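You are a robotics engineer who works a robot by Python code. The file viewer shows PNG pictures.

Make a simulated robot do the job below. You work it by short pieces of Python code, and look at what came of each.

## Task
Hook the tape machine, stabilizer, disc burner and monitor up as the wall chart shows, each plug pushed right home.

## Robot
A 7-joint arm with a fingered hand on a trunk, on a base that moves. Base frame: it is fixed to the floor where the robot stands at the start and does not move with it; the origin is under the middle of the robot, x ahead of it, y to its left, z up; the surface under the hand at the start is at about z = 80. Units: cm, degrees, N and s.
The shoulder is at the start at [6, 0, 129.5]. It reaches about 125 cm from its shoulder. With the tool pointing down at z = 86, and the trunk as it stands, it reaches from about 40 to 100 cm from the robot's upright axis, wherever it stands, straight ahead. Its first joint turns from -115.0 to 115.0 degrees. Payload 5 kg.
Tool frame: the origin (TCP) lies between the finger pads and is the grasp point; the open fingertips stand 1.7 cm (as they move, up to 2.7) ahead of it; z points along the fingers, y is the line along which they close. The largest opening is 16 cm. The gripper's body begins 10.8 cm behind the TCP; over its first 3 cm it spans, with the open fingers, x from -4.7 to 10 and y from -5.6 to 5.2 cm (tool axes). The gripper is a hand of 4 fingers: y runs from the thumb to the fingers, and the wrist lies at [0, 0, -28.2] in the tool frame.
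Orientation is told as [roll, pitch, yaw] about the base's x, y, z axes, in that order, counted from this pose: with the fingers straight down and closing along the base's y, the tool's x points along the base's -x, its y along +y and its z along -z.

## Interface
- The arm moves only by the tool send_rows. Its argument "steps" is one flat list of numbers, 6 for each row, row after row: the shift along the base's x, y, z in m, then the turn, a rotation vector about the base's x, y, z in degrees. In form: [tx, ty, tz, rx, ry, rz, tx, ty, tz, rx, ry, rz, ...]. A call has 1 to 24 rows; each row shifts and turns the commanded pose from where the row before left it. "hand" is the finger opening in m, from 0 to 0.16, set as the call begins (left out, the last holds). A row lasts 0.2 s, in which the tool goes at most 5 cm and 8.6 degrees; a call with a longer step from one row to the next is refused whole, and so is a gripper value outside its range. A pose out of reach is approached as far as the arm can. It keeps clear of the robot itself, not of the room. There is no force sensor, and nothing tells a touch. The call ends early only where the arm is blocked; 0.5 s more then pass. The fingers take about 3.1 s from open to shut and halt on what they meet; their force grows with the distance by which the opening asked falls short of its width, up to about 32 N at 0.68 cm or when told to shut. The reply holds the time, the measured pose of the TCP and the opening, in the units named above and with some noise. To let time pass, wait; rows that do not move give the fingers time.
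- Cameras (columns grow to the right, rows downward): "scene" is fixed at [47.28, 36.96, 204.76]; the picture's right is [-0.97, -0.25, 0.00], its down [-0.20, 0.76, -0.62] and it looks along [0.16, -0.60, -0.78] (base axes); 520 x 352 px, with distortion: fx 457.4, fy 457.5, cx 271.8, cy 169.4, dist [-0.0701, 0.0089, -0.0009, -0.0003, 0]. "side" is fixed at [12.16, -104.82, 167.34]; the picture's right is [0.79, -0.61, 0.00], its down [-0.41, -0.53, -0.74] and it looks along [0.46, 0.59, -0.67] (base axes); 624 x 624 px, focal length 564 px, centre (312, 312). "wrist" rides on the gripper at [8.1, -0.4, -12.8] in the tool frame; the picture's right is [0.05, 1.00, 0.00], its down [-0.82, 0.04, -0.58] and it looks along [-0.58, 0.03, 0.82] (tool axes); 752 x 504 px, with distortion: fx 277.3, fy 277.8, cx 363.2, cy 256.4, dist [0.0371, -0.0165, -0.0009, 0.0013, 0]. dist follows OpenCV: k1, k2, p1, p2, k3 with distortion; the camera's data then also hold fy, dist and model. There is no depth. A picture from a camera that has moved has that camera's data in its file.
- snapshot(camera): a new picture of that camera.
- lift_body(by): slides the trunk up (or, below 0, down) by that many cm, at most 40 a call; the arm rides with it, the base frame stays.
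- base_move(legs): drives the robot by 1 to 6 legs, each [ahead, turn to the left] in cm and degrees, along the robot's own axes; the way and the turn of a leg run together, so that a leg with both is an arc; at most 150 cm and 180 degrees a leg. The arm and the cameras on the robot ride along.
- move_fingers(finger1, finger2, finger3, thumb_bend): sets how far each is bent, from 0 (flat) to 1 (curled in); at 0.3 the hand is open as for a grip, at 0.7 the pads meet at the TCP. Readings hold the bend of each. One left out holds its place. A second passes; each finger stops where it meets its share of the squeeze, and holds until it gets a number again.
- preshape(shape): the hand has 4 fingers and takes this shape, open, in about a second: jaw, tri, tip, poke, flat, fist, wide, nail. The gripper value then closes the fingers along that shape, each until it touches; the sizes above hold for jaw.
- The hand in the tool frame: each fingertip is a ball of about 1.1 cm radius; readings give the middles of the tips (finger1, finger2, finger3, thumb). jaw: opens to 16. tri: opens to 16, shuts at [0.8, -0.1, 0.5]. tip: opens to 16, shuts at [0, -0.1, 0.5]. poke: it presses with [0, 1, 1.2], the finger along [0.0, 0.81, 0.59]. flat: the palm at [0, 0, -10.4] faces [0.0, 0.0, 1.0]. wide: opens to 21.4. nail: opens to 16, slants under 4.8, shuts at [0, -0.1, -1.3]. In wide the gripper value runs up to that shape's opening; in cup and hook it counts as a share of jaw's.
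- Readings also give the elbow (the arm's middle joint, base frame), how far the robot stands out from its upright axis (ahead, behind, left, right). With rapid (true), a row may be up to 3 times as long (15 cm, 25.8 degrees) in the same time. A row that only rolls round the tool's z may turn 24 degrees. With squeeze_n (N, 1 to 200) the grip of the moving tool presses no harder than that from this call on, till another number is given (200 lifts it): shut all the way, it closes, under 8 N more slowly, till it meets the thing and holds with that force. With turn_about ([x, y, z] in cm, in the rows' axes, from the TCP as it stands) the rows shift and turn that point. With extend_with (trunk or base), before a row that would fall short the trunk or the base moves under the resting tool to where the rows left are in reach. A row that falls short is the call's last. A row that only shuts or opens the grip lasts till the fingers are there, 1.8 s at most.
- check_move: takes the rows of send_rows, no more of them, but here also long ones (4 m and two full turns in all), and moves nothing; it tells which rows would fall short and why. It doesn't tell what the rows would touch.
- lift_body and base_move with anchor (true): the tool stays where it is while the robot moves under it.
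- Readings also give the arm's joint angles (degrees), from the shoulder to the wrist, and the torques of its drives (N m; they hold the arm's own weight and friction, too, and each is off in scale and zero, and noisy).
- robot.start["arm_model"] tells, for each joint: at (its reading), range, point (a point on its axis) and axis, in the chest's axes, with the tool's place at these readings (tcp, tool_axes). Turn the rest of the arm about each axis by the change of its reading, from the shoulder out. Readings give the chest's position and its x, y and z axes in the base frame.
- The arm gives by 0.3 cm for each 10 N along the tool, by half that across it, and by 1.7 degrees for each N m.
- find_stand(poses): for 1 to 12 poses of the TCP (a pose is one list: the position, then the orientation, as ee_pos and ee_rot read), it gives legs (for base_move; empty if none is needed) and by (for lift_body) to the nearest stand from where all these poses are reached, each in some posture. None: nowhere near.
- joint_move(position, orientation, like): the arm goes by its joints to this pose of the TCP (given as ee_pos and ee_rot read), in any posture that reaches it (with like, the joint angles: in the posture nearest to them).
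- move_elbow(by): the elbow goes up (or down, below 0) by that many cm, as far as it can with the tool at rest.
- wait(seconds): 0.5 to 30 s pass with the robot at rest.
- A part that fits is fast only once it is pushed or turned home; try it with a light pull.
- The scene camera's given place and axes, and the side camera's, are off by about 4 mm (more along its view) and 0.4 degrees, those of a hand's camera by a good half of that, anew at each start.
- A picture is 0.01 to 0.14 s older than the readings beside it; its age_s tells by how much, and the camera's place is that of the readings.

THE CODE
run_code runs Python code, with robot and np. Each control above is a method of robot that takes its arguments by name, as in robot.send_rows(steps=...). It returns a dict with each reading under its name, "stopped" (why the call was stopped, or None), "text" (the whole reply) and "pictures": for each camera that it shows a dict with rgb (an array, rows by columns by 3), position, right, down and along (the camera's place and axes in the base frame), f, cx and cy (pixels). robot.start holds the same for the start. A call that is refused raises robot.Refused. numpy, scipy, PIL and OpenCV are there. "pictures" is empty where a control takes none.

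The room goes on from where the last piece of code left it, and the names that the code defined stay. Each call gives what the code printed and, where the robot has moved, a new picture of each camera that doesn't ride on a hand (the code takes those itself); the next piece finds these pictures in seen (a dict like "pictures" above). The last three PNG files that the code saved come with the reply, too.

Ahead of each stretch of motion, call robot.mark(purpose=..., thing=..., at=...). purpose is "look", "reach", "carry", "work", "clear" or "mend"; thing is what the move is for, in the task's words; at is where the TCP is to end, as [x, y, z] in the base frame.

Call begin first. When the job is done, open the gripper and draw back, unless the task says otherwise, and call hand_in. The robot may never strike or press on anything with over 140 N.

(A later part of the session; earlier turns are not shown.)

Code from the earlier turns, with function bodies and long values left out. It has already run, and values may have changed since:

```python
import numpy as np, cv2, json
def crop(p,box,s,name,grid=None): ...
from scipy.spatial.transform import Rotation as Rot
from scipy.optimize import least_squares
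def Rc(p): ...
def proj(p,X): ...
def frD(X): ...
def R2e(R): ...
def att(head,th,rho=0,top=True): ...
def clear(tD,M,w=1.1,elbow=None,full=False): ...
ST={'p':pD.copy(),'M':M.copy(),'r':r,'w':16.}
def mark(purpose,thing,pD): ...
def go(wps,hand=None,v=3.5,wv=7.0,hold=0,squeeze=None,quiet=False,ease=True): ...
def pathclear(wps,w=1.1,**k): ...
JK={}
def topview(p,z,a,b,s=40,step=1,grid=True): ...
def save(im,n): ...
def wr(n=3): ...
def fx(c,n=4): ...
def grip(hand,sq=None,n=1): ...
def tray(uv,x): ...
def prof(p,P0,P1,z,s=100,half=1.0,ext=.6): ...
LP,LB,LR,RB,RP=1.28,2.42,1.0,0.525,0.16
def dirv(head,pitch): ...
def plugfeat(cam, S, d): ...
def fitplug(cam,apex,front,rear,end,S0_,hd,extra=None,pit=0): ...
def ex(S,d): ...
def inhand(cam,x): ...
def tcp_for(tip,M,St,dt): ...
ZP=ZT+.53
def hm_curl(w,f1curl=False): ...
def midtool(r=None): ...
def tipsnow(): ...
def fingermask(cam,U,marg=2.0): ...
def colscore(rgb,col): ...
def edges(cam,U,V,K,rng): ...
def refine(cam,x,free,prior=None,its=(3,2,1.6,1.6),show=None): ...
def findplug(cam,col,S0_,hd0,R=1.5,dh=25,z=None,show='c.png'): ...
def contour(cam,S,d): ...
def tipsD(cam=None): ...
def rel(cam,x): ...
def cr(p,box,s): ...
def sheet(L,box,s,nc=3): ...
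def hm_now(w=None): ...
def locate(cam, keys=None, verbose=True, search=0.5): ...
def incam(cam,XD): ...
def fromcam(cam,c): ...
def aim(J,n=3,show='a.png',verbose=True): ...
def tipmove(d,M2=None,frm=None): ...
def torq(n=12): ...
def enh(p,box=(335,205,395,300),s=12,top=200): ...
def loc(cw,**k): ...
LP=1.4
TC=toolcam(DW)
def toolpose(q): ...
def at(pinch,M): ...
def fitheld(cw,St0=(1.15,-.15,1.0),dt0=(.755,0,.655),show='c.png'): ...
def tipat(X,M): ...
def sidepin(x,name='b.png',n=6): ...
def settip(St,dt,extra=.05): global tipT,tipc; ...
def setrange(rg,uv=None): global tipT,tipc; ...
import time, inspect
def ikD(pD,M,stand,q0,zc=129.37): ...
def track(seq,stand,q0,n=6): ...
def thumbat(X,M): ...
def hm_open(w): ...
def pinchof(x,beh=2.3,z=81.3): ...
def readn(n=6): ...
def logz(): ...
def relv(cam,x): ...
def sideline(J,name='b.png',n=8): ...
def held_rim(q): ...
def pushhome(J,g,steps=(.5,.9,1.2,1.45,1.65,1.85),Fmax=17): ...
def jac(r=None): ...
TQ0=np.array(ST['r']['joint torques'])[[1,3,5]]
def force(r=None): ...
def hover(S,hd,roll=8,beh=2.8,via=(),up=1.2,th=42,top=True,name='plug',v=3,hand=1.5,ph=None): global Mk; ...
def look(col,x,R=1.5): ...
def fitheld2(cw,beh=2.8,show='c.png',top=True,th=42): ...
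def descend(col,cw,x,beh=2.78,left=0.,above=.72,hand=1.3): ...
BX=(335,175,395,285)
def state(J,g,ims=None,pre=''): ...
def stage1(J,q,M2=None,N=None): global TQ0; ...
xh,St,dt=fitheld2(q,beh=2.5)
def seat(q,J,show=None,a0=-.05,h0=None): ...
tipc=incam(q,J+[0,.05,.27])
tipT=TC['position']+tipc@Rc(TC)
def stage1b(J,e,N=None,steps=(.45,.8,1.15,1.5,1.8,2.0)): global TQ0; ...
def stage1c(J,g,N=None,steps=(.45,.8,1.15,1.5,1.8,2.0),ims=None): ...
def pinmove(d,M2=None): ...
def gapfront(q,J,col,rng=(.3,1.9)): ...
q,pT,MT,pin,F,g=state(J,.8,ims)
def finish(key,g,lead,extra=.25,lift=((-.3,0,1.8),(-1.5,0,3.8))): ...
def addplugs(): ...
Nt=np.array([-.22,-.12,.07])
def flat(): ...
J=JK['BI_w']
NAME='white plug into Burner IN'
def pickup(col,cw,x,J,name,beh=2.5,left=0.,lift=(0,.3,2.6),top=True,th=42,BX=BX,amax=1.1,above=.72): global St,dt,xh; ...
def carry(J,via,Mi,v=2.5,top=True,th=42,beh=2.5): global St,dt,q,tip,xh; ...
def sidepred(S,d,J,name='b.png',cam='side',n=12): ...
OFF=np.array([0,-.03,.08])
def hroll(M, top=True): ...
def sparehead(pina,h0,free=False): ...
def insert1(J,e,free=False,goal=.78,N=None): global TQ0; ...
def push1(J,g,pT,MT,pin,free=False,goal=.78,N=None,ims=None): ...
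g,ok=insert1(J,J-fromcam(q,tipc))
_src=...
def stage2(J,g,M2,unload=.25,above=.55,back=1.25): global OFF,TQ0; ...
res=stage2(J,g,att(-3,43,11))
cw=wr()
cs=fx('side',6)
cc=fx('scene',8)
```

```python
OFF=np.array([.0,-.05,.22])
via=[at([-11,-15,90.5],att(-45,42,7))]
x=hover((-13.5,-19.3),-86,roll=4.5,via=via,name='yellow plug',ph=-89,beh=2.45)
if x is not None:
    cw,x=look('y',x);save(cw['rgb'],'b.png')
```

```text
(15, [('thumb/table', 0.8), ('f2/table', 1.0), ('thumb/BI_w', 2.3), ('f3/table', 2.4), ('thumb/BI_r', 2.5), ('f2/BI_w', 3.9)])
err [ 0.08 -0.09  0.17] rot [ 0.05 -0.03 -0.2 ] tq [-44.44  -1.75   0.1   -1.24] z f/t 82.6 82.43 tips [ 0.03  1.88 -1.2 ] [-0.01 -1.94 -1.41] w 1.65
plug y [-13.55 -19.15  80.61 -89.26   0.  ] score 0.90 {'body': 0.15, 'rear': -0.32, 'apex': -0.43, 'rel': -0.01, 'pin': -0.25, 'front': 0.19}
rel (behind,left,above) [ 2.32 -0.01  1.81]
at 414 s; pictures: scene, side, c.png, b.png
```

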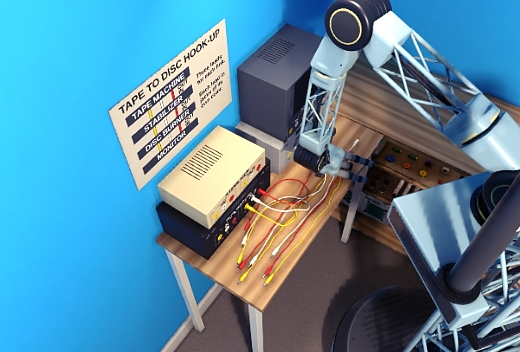

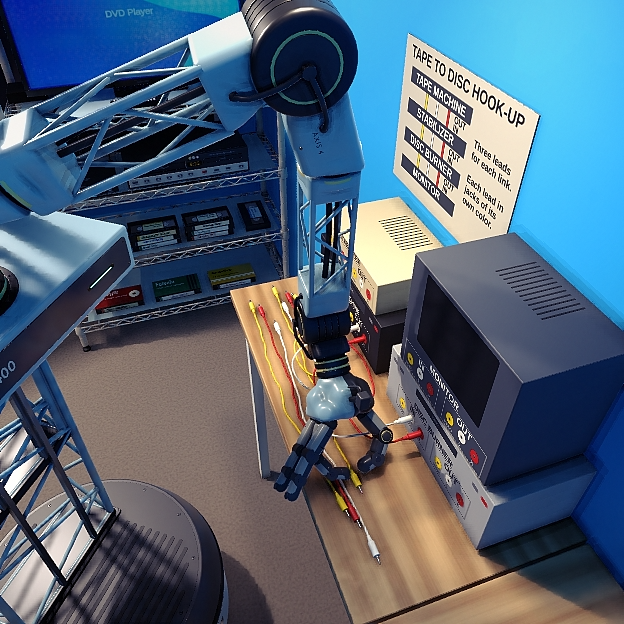

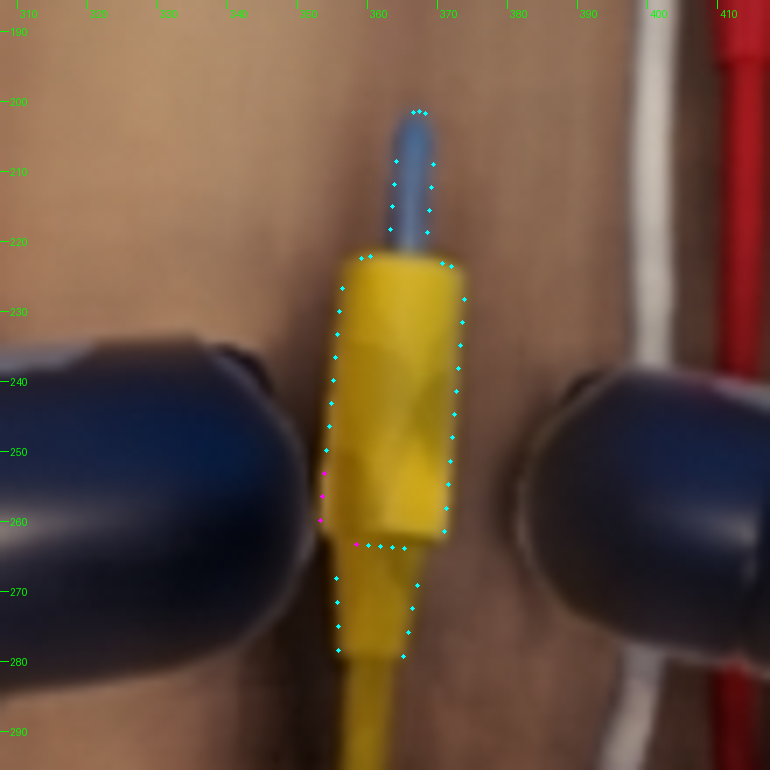

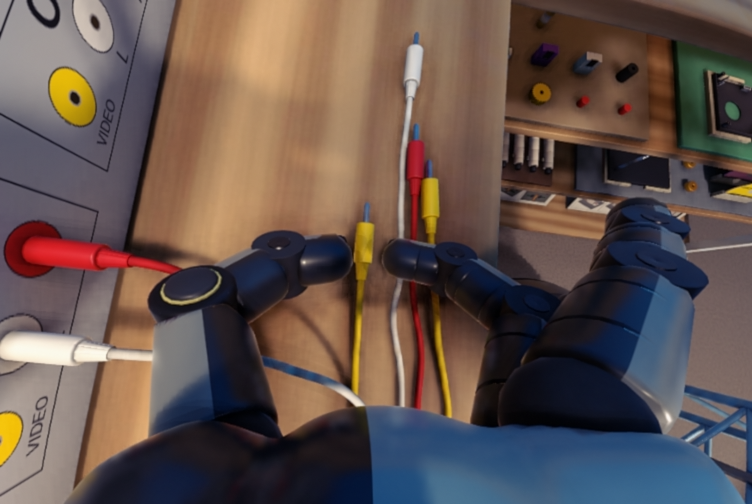

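```python
J=JK['BI_y'];NAME='yellow plug into Burner IN'
ok=pickup('y',cw,x,J,'yellow plug to Burner IN',beh=2.42,above=.65,lift=(-.6,.5,2.6))
```

```text
err [-0.    0.18  0.32] rot [ 0.15 -0.09 -0.33] tq [-39.86  -0.46   0.22  -0.54] z f/t 81.53 81.38 tips [-0.06  1.67 -1.23] [-0.05 -1.86 -1.38] w 1.35
plug y [-13.57 -19.1   80.61 -89.29   0.  ] score 0.90 {'body': -0.07, 'rear': -1.31, 'apex': -0.55, 'rel': 0.11, 'pin': -0.17, 'front': 0.07}
rel (behind,left,above) [ 2.55 -0.06  0.81]
t 415.8 tcp [-13.76 -17.36  80.49] err [-0.04  0.2   0.28] rot err [ 0.15 -0.09 -0.33] w 0.3 stop None
  q [-29.6, 64.5, 7.1, 115.7, 86.1, -48.5, 82.9] tq [-0.73, -41.66, 2.55, -1.24, 0.26, -1.0, -0.36] 
  tips [[3.0, 11.48, -0.78], [0.03, 1.18, -1.09], [-3.08, 11.75, -0.82], [-0.04, -1.49, -1.36]] bend [0.1, 0.74, 0.06, 0.86]
bend [0.03, 0.74, 0.04, 0.6]
held [-14.12 -18.79  82.71 -88.12  -0.81] {'body': 0.02, 'rear': -0.06, 'apex': 0.02, 'rel': 0.65, 'pin': 0.04, 'front': -0.02} 
  St [ 1.17 -0.05  1.36] nail behind 1.90 theta_eq 42.9 yaw 1.8
tip range 16.66 [[367.77 192.89]]
sep 2.67
at 419 s; pictures: scene, side, a.png, c.png
```

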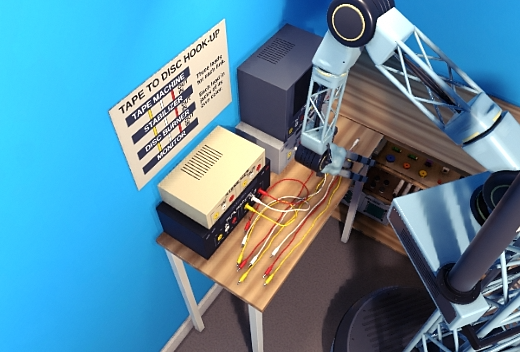

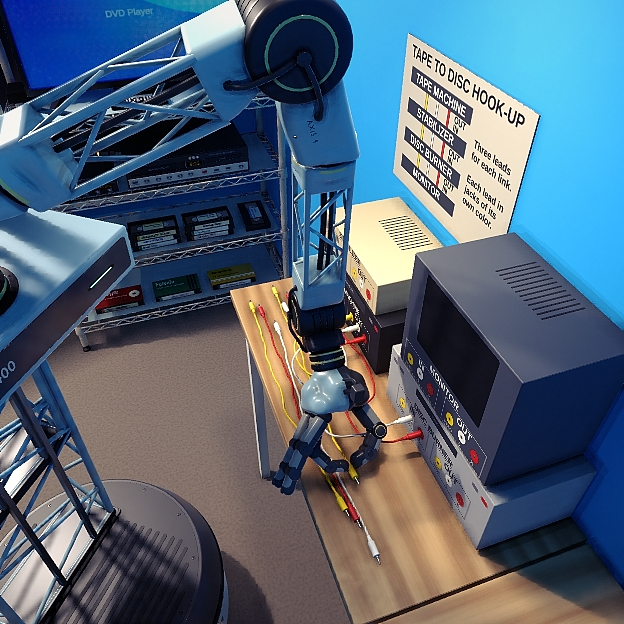

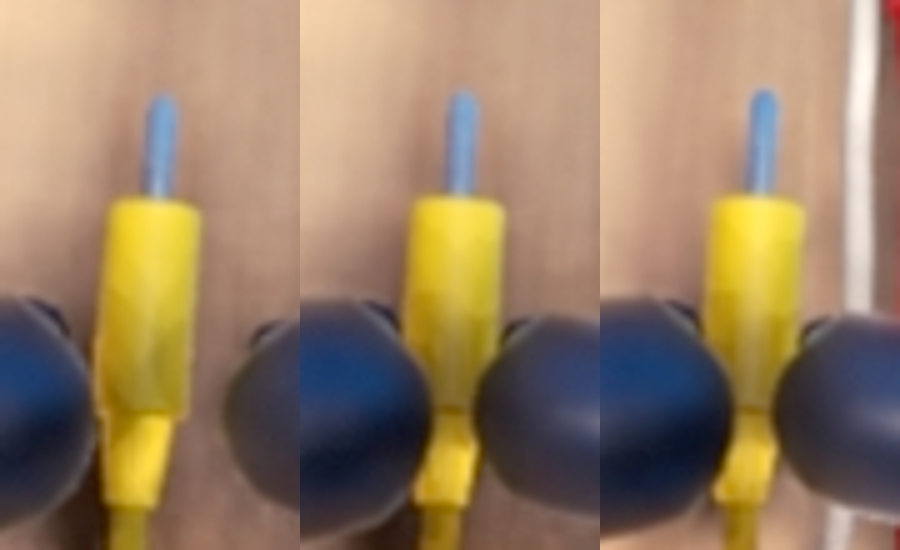

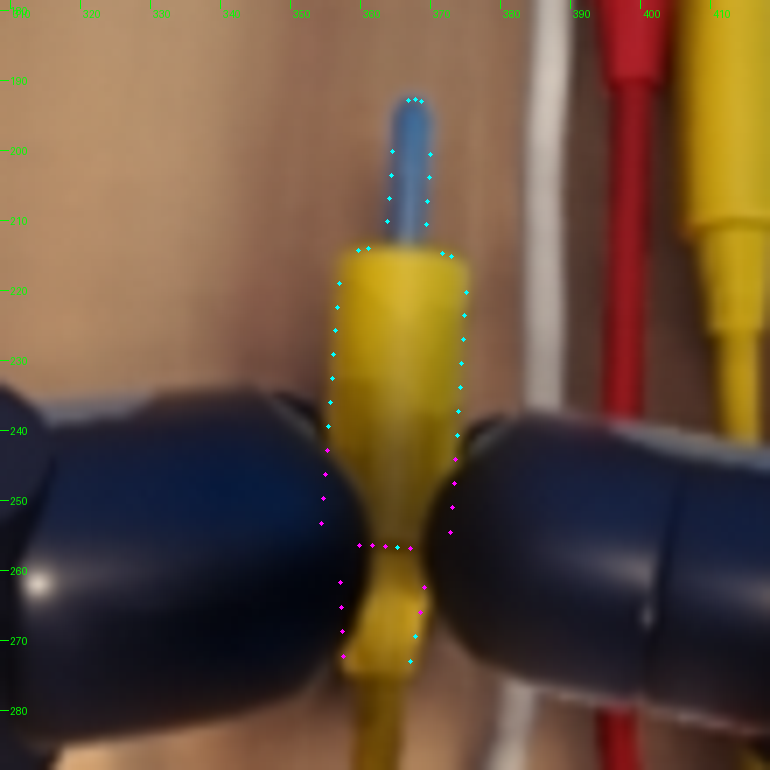

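```python
OFF=np.array([.1,.08,.15])
carry(J,[at([-18,-14.5,86],att(-82,42,6)),at([-19,-7.5,90],att(-58,42,8)),at([-11,-6.5,90],att(-15,42,10))],att(-1.5,43,10))
cc=fx('scene',6);save(topview(cc,80.4,(-24,2),(-38,42),s=13,step=2),'c.png')
```

```text
(16, [('f2/BI_w', 1.2), ('f1/burn', 1.9), ('thumb/table', 3.1), ('f2/table', 3.2), ('f2/BI_r', 3.2), ('thumb/burn', 3.4)])
err [-0.04  0.05  0.13] rot [-0.12  0.08 -0.29] tq [-40.88  -0.03   0.32  -1.39] z f/t 85.86 85.54 tips [ 0.03  1.18 -1.09] [-0.04 -1.49 -1.36] w 12.64
locate ['BI_y', 'BI_r', 'BO_y'] shift [0.04 0.1  0.04] rot [-0.04 -0.02  0.11] rms px 0.05
to hole [0.65 0.18 0.12]
side px per cm z [ 0.58 -3.44]
at 423 s; pictures: scene, side, a.png, b.png, c.png
```

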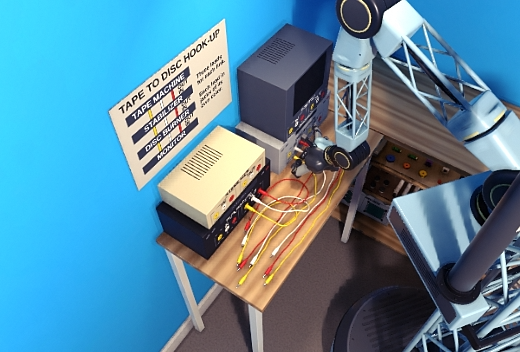

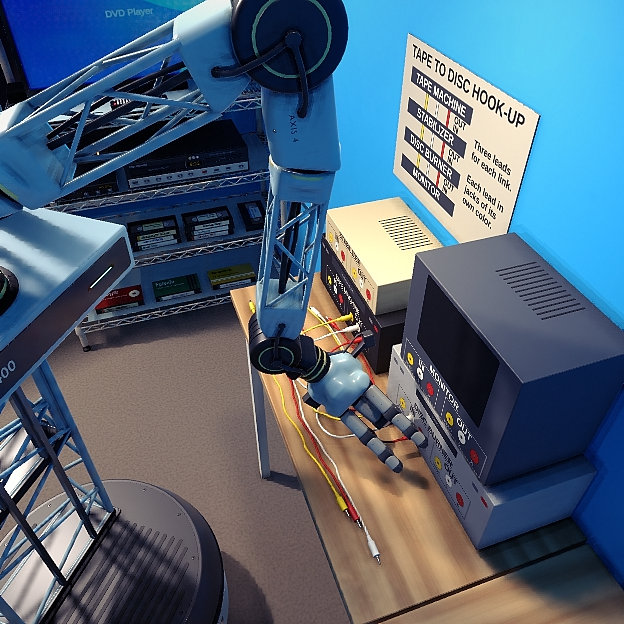

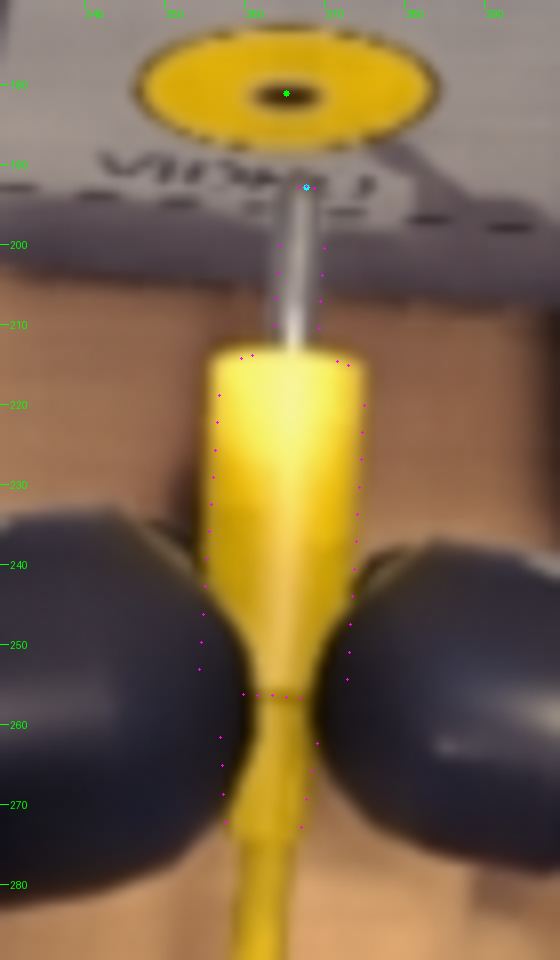

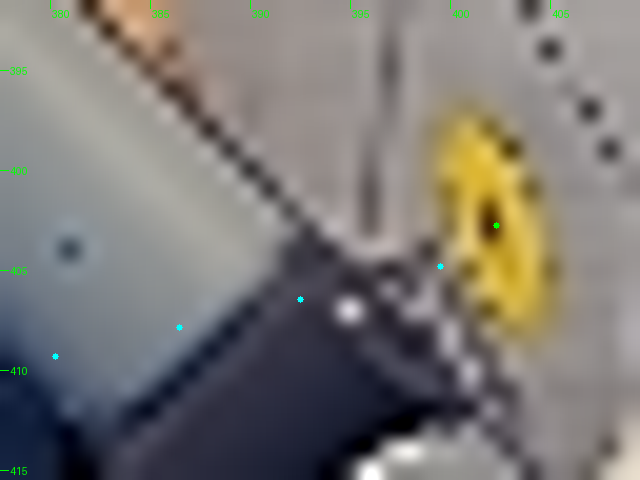

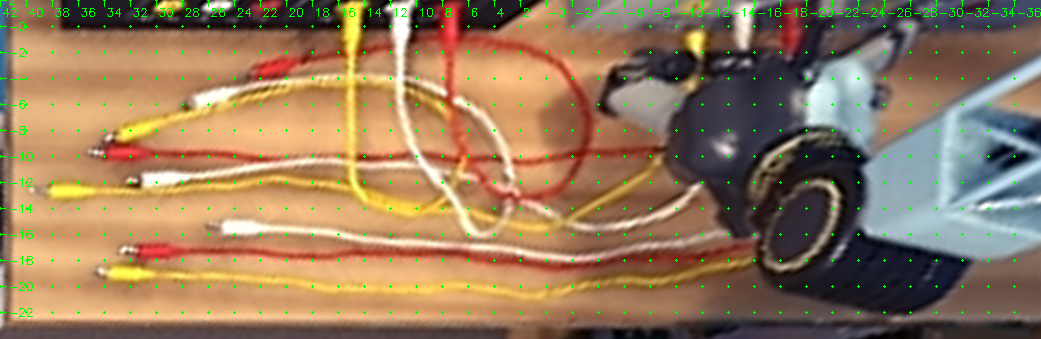

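```python
exec(inspect.getsource(finish).replace('(Fm+3.5)*.04','(Fm+6)*.04'))
setrange(16.66,(367.2,192.5))
g,ok=insert1(J,J-fromcam(q,tipc));print(g,ok)
if ok:
    res=stage2(J,g,att(-3,43,11));print(res)
    if res[1]: print(finish('BI_y',res[0],6));addplugs()
```

```text
to hole [0.31 0.08 0.01]
start [4.  4.6 4. ] pinch [-3.85  0.64  1.08] sep 2.59  seat gap 1.41  side 0.24  head -4.4 {'front': 0.52, 'rear': 0.11}
NOT IN
1.4104867331807023 False
at 426 s; pictures: scene, side, a.png
```

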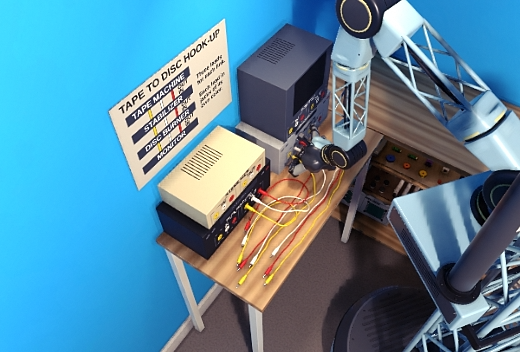

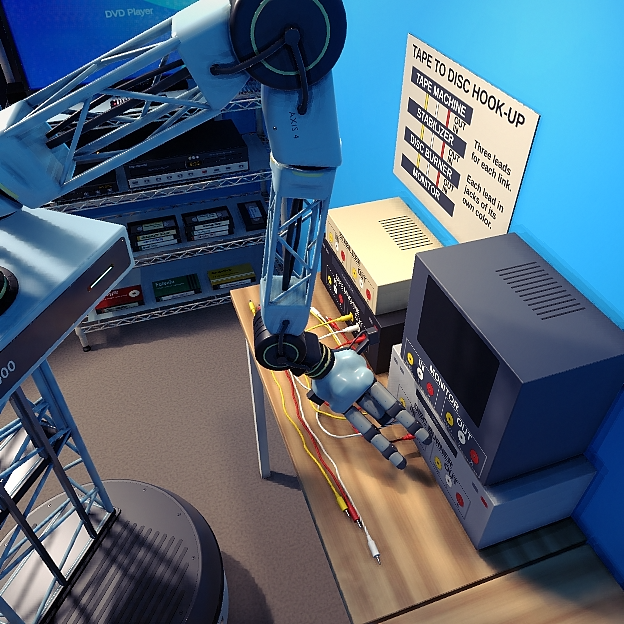

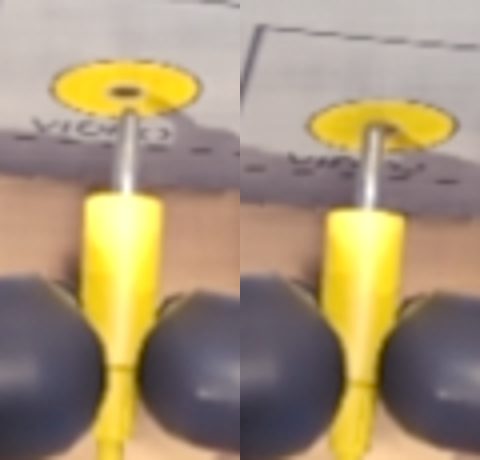

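```python
def touchview(J):
    global q
    q=loc(wr(8));c=proj(q,frD(J))[0].astype(int);box=(c[0]-22,c[1]-14,c[0]+22,c[1]+30)
    im=np.array(crop(q,box,18,'a.png',5))
    for db in (-.25,0,.25):
        for dz in (-.25,0,.25):
            u=proj(q,frD(J+[0,db,dz]))[0];cv2.circle(im,tuple(np.round((u-box[:2]+.5)*18).astype(int)),3,(0,255,0) if db==dz==0 else (0,255,255),-1)
    save(im,'a.png');pT,MT=toolpose(q);d=MT@dt;tp=pT+MT@tipT;tp=tp+d*(J[0]-tp[0])/d[0];print('model tip',tp-J);sidepred(tp-d*LP,d,J,n=16)
touchview(J)
```

```text
locate ['BI_y', 'BI_r', 'BO_y'] shift [-0.14 -0.    0.08] rot [-0.08  0.04  0.01] rms px 0.04
model tip [0.   0.18 0.01]
side px per cm z [ 0.58 -3.44]
at 426 s; pictures: a.png, b.png
```

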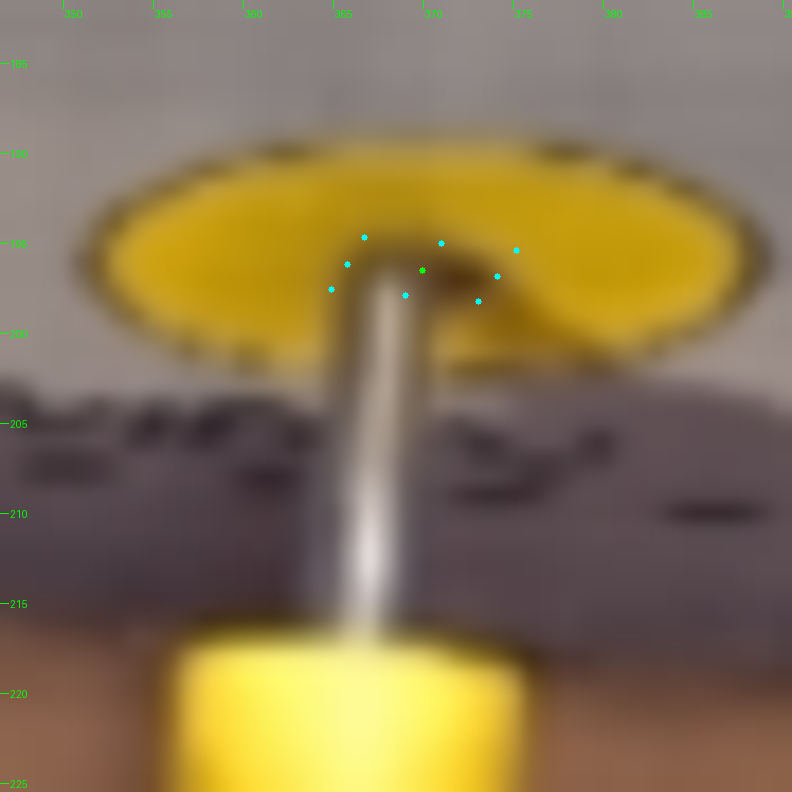

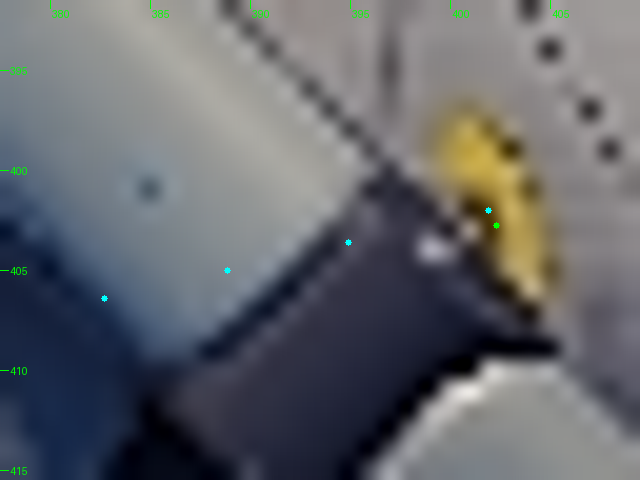

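```python
def retry(J,db,dz,free=False,N=None):
    M=ST['M'];ims=[];p0=ST['p'].copy();mark('mend',NAME,p0+[1,db,dz])
    go([(p0+[-.3,db*.6,dz*.6],M),(p0+[-.25,db,dz],M)],v=.2,quiet=True)
    q=loc(wr(),verbose=False);pT,MT=toolpose(q);d=MT@dt;tp=pT+MT@tipT;tp=tp+d*(J[0]-tp[0])/d[0];print('model tip',tp-J);ims.append(enh(q,(335,165,395,280),4,220))
    mark('work',NAME,p0+[1,db,dz])
    go([(p0+[.2,db+np.clip(J[1]-tp[1],-.1,.1)*.5,dz],M)],v=.2,quiet=True)
    q,pT,MT,pin,F,g=state(J,1.15,ims,'start')
    if g>1.32: save(np.hstack(ims),'a.png');print('NOT IN');return g,False
    return push1(J,g,pT,MT,pin,free,.78,N,ims)
g,ok=retry(J,-.2,-.06);print(g,ok)
if ok:
    res=stage2(J,g,att(-3,43,11));print(res)
    if res[1]: print(finish('BI_y',res[0],6));addplugs()
```

```text
model tip [ 0.   -0.06  0.06]
start [3.2 3.9 3. ] pinch [-3.46  0.4   1.06] sep 2.61  seat gap 1.42  side 0.04  head -5.2 {'front': 0.3, 'rear': 0.15}
NOT IN
1.4152720348981662 False
at 429 s; pictures: scene, side, a.png
```

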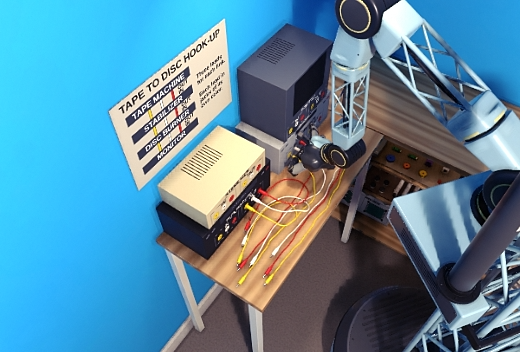

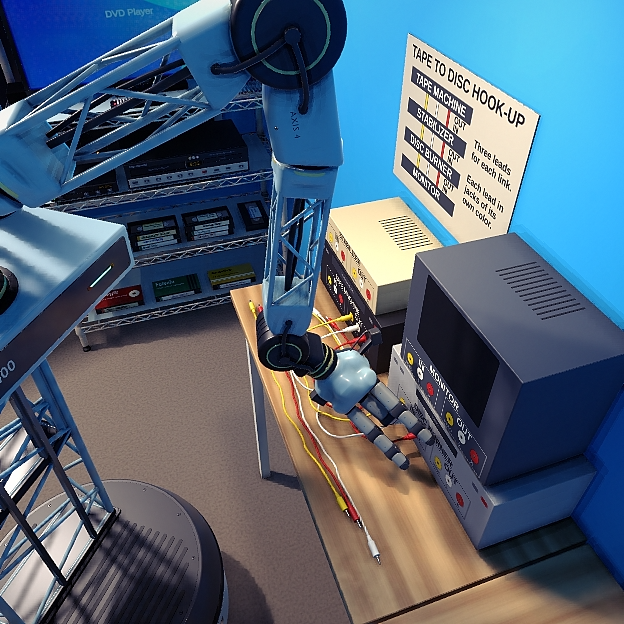

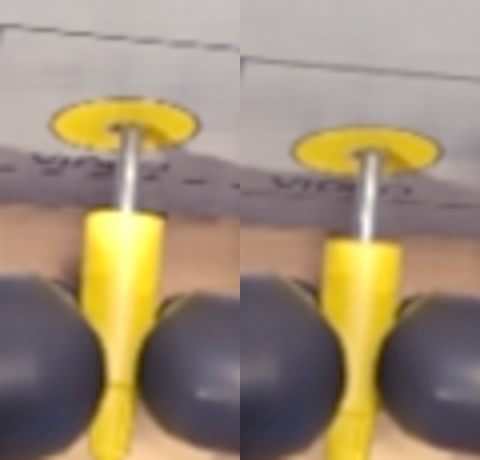

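```python
touchview(J)
pT,MT=toolpose(q);print(pT+MT@Nt-J)
save(enh(q,(335,190,395,295),9,220),'c.png')
```

```text
locate ['BI_y', 'BI_r', 'BO_y'] shift [-0.04 -0.03 -0.06] rot [0.07 0.02 0.04] rms px 0.09
model tip [-0. -0. -0.]
side px per cm z [ 0.58 -3.44]
[-2.58  0.13 -0.03]
at 431 s; pictures: a.png, b.png, c.png
```

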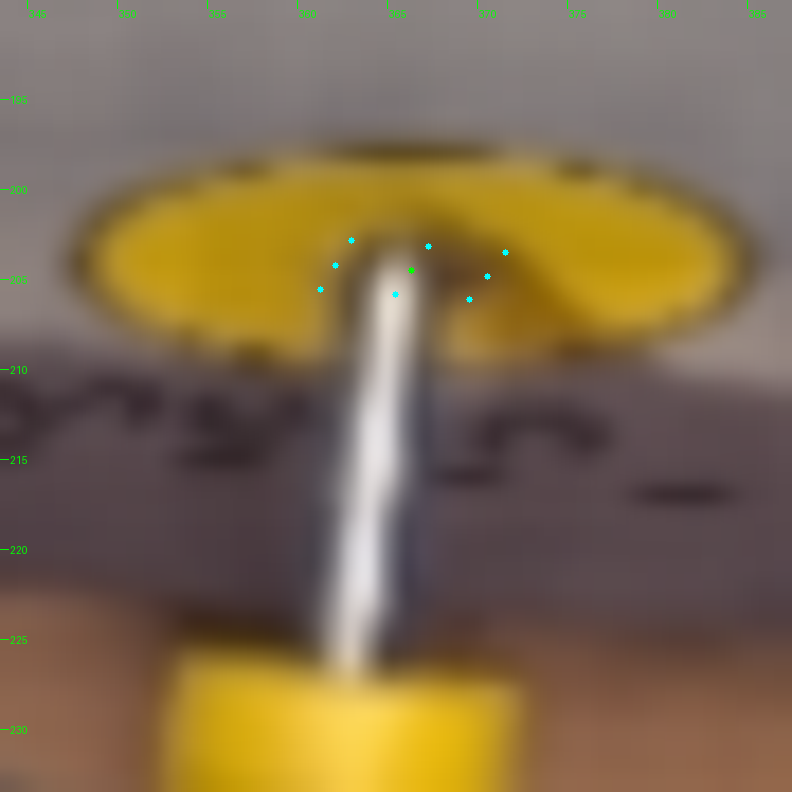

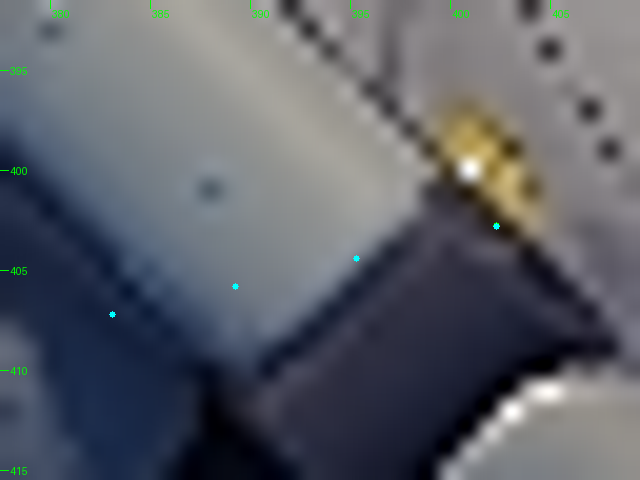

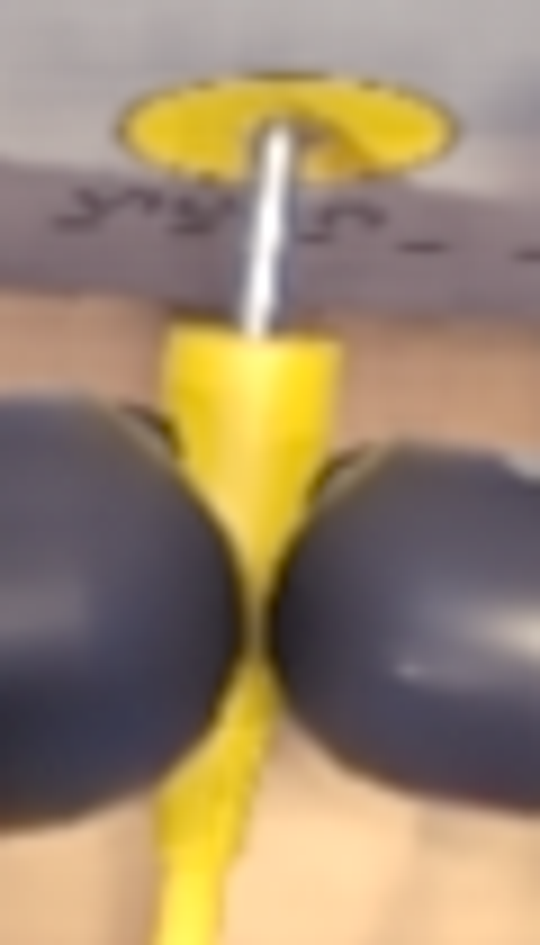

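```python
tipc=incam(q,J+[0,.12,.48]);tipT=TC['position']+tipc@Rc(TC)
dt=(tipT-Nt)/np.linalg.norm(tipT-Nt);St=tipT-dt*LP;print(dt,np.degrees(np.arctan2(dt[2],dt[0])),np.linalg.norm(tipT-Nt))
OFF=pT-ST['p']+[.1,0,0]
for A in ((-4,36,12),(-5,35,15),(-5,34,20),(-6,33,25)):
    Mx=att(*A);d=Mx@dt;print(A,'plug head %.1f pitch %.1f'%(np.degrees(np.arctan2(d[1],d[0])),np.degrees(np.arcsin(d[2]))),clear(*tipat(J+[.9,0,0],Mx),.1,full=True)[:5])
```

```text
[0.85 0.01 0.53] 31.741606511846467 2.6310703635696693
(-4, 36, 12) plug head -3.5 pitch 4.2 [('f1/burn', -0.2), ('f2/BI_w', 0.6), ('cam/mon', 0.7), ('thumb/burn', 1.3), ('f2/burn', 1.4)]
(-5, 35, 15) plug head -4.5 pitch 3.3 [('f1/burn', -0.0), ('cam/mon', 0.4), ('f2/BI_w', 0.9), ('thumb/burn', 1.3), ('f2/burn', 1.4)]
(-5, 34, 20) plug head -4.6 pitch 2.3 [('f1/burn', -0.1), ('cam/mon', 0.9), ('f1/mon', 0.9), ('f2/BI_w', 1.2), ('thumb/burn', 1.2)]
(-6, 33, 25) plug head -5.8 pitch 1.3 [('f1/burn', -0.1), ('f1/mon', 0.3), ('thumb/burn', 1.2), ('f2/burn', 1.3), ('f2/BI_w', 1.6)]
at 431 s; pictures: none, as the robot has not moved
```

```python
def sparehead(pina,h0,free=False):
    th=np.radians(hroll(ST['M'])[1]);return h0 if free else min(h0,np.degrees(np.arcsin((-1.62-pina-(3*np.cos(th)-.25*np.sin(th)+.22))/12.5)))
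Mx=att(-5,35,17)
mark('mend',NAME,tipat(J,Mx)[0])
go([(ST['p']+[-.45,0,0],ST['M']),tipat(J+[-.45,0,0],Mx)],v=.4,wv=2.5,quiet=True)
q,tip=aim(J);pT,MT=toolpose(q);sidepred(pT+MT@St,MT@dt,J)
save(enh(q,(335,185,395,295),9,220),'c.png')
```

```text
locate ['BI_y', 'BI_r', 'BO_y'] shift [0.07 0.01 0.02] rot [-0.   -0.03  0.04] rms px 0.01
tip [-0.87 -8.11 84.69] to hole [ 0.56 -0.11 -0.02]
side px per cm z [ 0.58 -3.44]
at 433 s; pictures: scene, side, a.png, b.png, c.png
```

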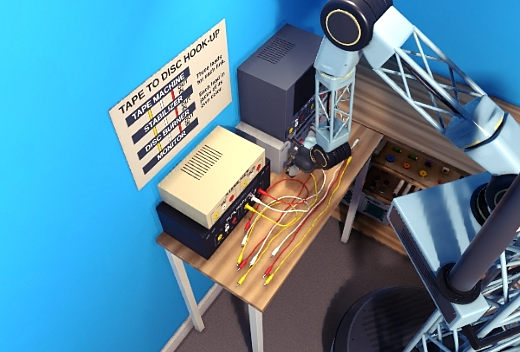

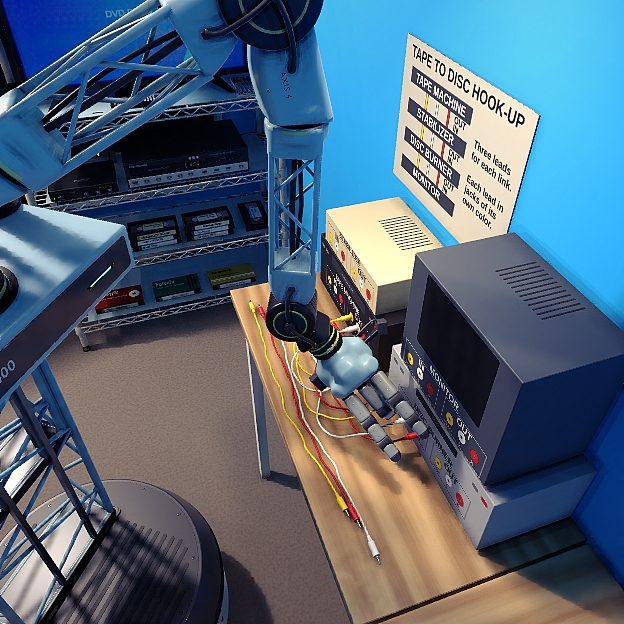

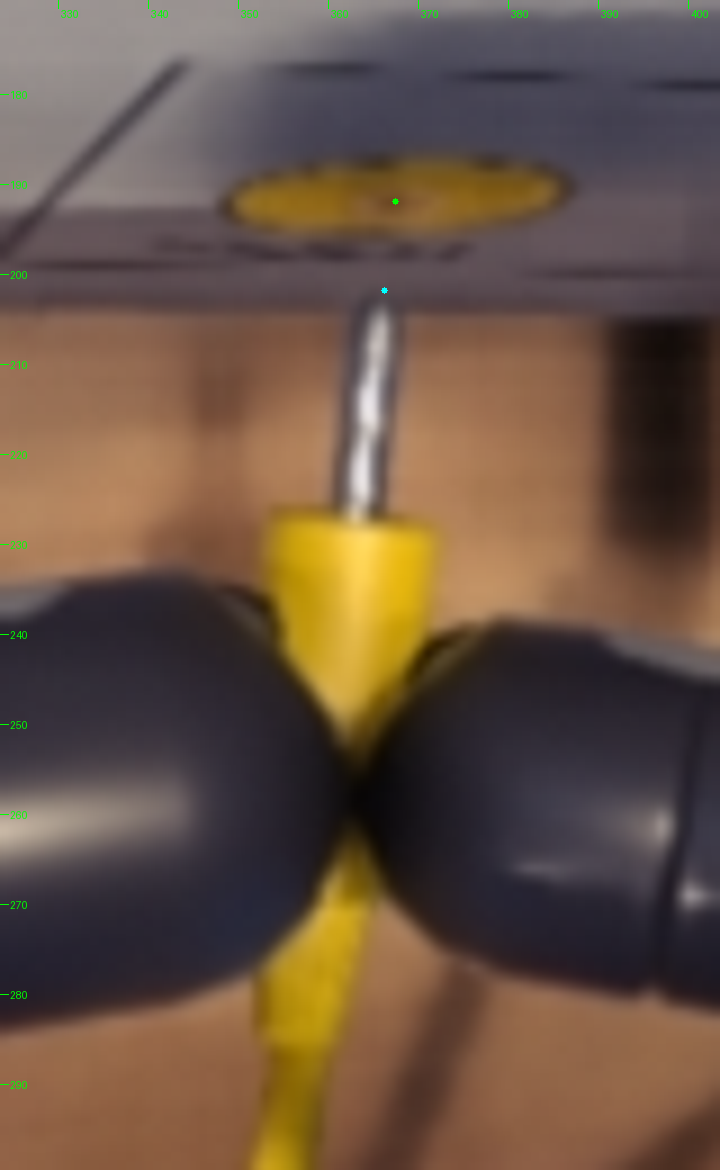

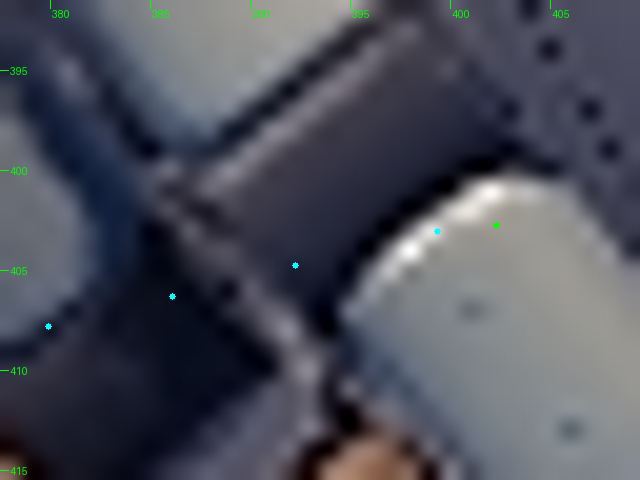

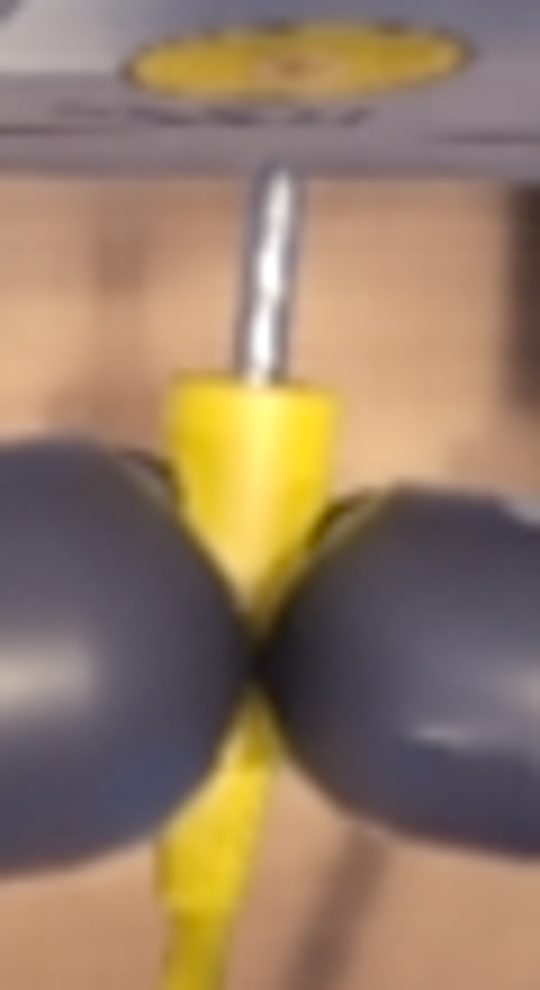

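```python
OFF=np.array([0,0,.2])
Mk=att(-6,42,9);P=np.array([-6.6,-6.3,81.62])
wp=[at([-6.2,-6.8,85.5],att(-6,39,13)),at(P+[0,0,1.2],Mk),at(P,Mk)]
print(pathclear(wp,w=.1))
mark('mend','yellow plug',wp[-1][0])
go(wp,v=1.1,wv=3,quiet=True);logz();ims=[enh(wr(),BX,5,200)]
grip(1.35,200)
cw=wr();ims.append(enh(cw,BX,5,200));save(np.hstack(ims),'a.png');save(cw['rgb'],'b.png')
x=np.array([-4.6,-6.5,ZP,-8,0]);cw,x=look('y',x)
```

```text
(2, [('thumb/table', -0.0), ('f2/table', 0.2), ('f3/table', 0.2), ('f1/BI_r', 2.1), ('f2/BI_w', 2.8), ('f1/burn', 3.8)])
err [0.25 0.05 0.12] rot [ 0.02  0.17 -0.39] tq [-39.6    1.63   0.13  -0.92] z f/t 81.72 81.39 tips [-0.01  0.89 -1.27] [-0.04 -1.49 -1.36] w 12.64
t 436.1 tcp [-5.59 -6.66 80.62] err [0.21 0.04 0.09] rot err [ 0.09  0.27 -0.22] w 1.72 stop None
  q [-30.4, 64.3, 1.3, 128.4, 8.5, -55.2, 77.7] tq [-1.27, -39.99, 2.42, 1.6, -0.09, -0.86, -0.17] 
  tips [[2.95, 12.55, -1.51], [0.0, 1.88, -1.23], [-2.99, 12.13, -1.15], [0.02, -2.06, -1.43]] bend [0.0, 0.71, 0.03, 0.56]
plug y [-4.36 -7.13 80.61 -9.54  0.  ] score 0.93 {'body': -0.08, 'rear': -1.3, 'apex': -1.35, 'rel': -0.16, 'pin': 0.13, 'front': -0.05}
rel (behind,left,above) [2.28 0.3  1.05]
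at 436 s; pictures: scene, side, a.png, b.png, c.png
```

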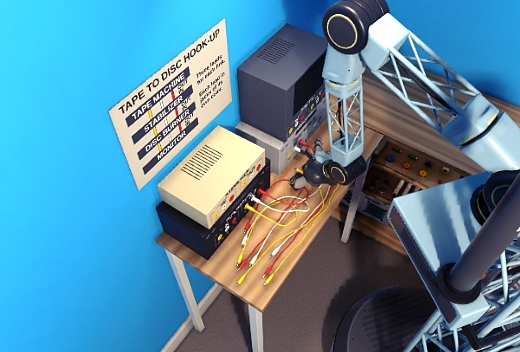

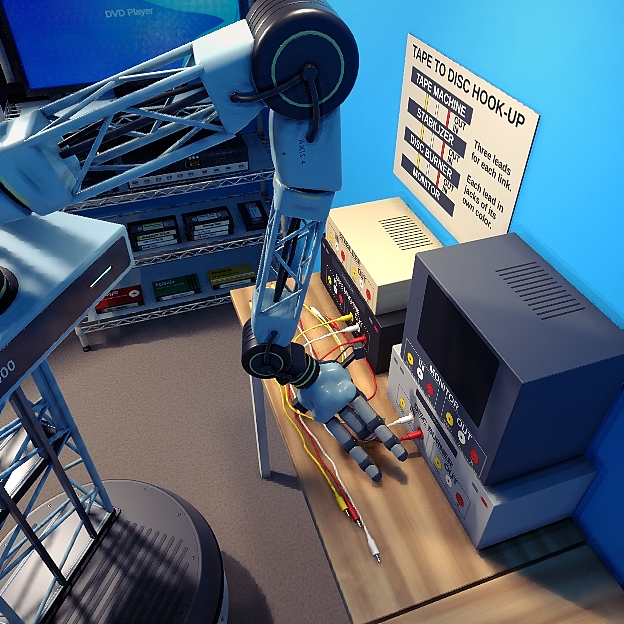

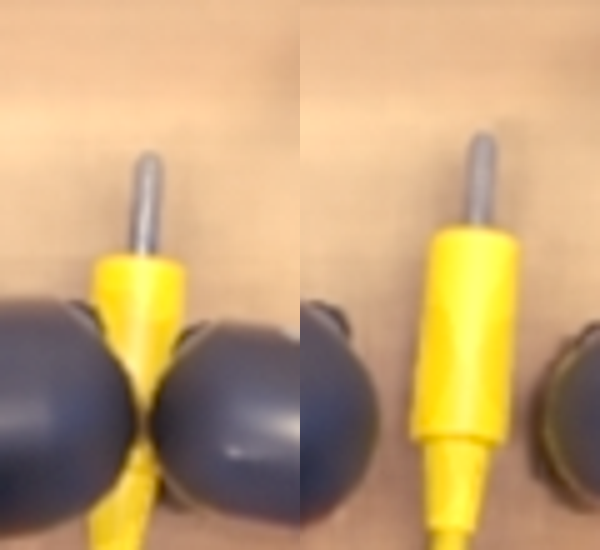

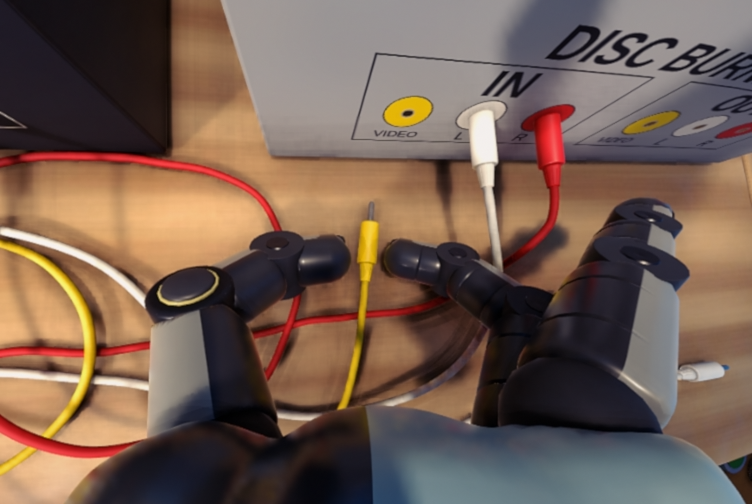

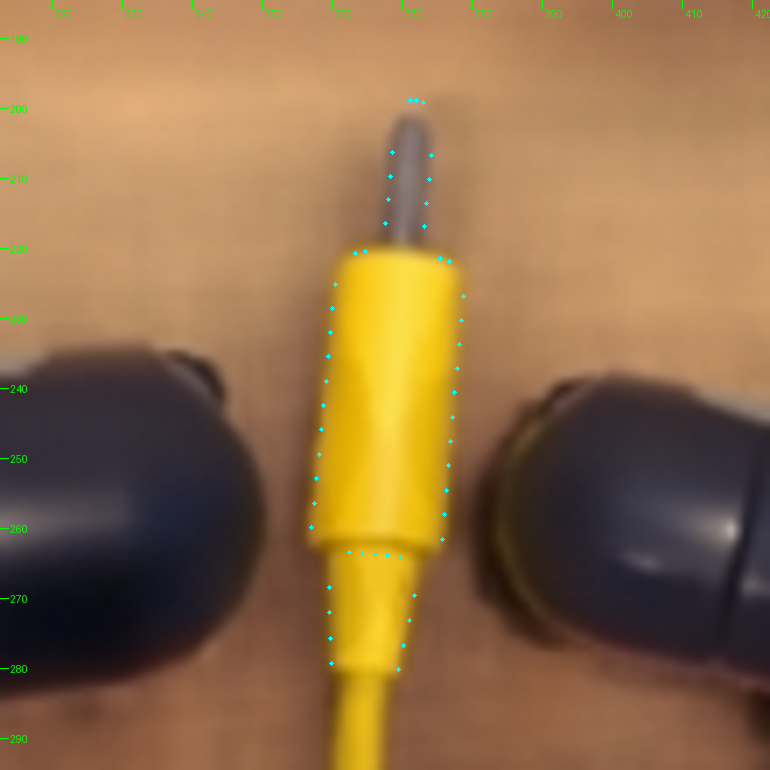

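```python
ok=pickup('y',cw,x,J,'yellow plug to Burner IN',beh=2.42,above=.72,lift=(-.3,.3,2.4))
cw=wr(4);xh2,St2,dt2=fitheld(cw,St0=St,dt0=dt,show=None);sidepred(xh[:3],dirv(xh[3],xh[4]),xh[:3]+[2,0,0])
```

```text
err [0.25 0.29 0.53] rot [ 0.55  0.08 -0.42] tq [-33.3    5.18   0.89   1.14] z f/t 81.84 81.5 tips [ 0.    1.69 -1.17] [ 0.03 -2.02 -1.42] w 1.4
plug y [-4.34 -7.23 80.61 -9.57  0.  ] score 0.93 {'body': -0.13, 'rear': -1.27, 'apex': -1.23, 'rel': -0.16, 'pin': 0.2, 'front': -0.03}
rel (behind,left,above) [2.3  0.39 0.96]
t 438.3 tcp [-5.83 -6.86 80.66] err [0.16 0.11 0.46] rot err [ 0.17  0.27 -0.46] w 0.14 stop None
  q [-30.2, 64.5, 1.4, 128.4, 8.4, -55.4, 77.8] tq [1.09, -35.32, -0.1, 2.4, 0.74, 0.43, -0.14] 
  tips [[2.98, 11.15, -0.5], [0.01, 0.9, -1.08], [-2.97, 11.51, -0.7], [-0.07, -1.63, -1.36]] bend [0.12, 0.74, 0.1, 0.59]
bend [0.04, 0.74, 0.0, 0.6]
held [-4.68 -6.7  82.47 -7.56 -1.09] {'body': -0.05, 'rear': 0.07, 'apex': -0.02, 'rel': 0.18, 'pin': -1.27, 'front': 0.02} 
  St [ 1.01 -0.22  1.23] nail behind 1.69 theta_eq 43.1 yaw 0.9
tip range 16.60 [[364.41 196.16]]
sep 2.6500000000000004
held [-4.66 -6.71 82.4  -7.43 -0.51] sd [0.04 0.03 0.16 0.46 1.49] {'body': -0.03, 'rear': 0.15, 'apex': -0.01, 'rel': 0.25, 'pin': -1.27, 'front': 0.04} 
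  St [ 0.98 -0.22  1.29] dt [0.74 0.02 0.68] beta 47.5 yaw 0.9
side px per cm z [ 0.47 -3.35]
at 441 s; pictures: scene, side, a.png, c.png, b.png
```

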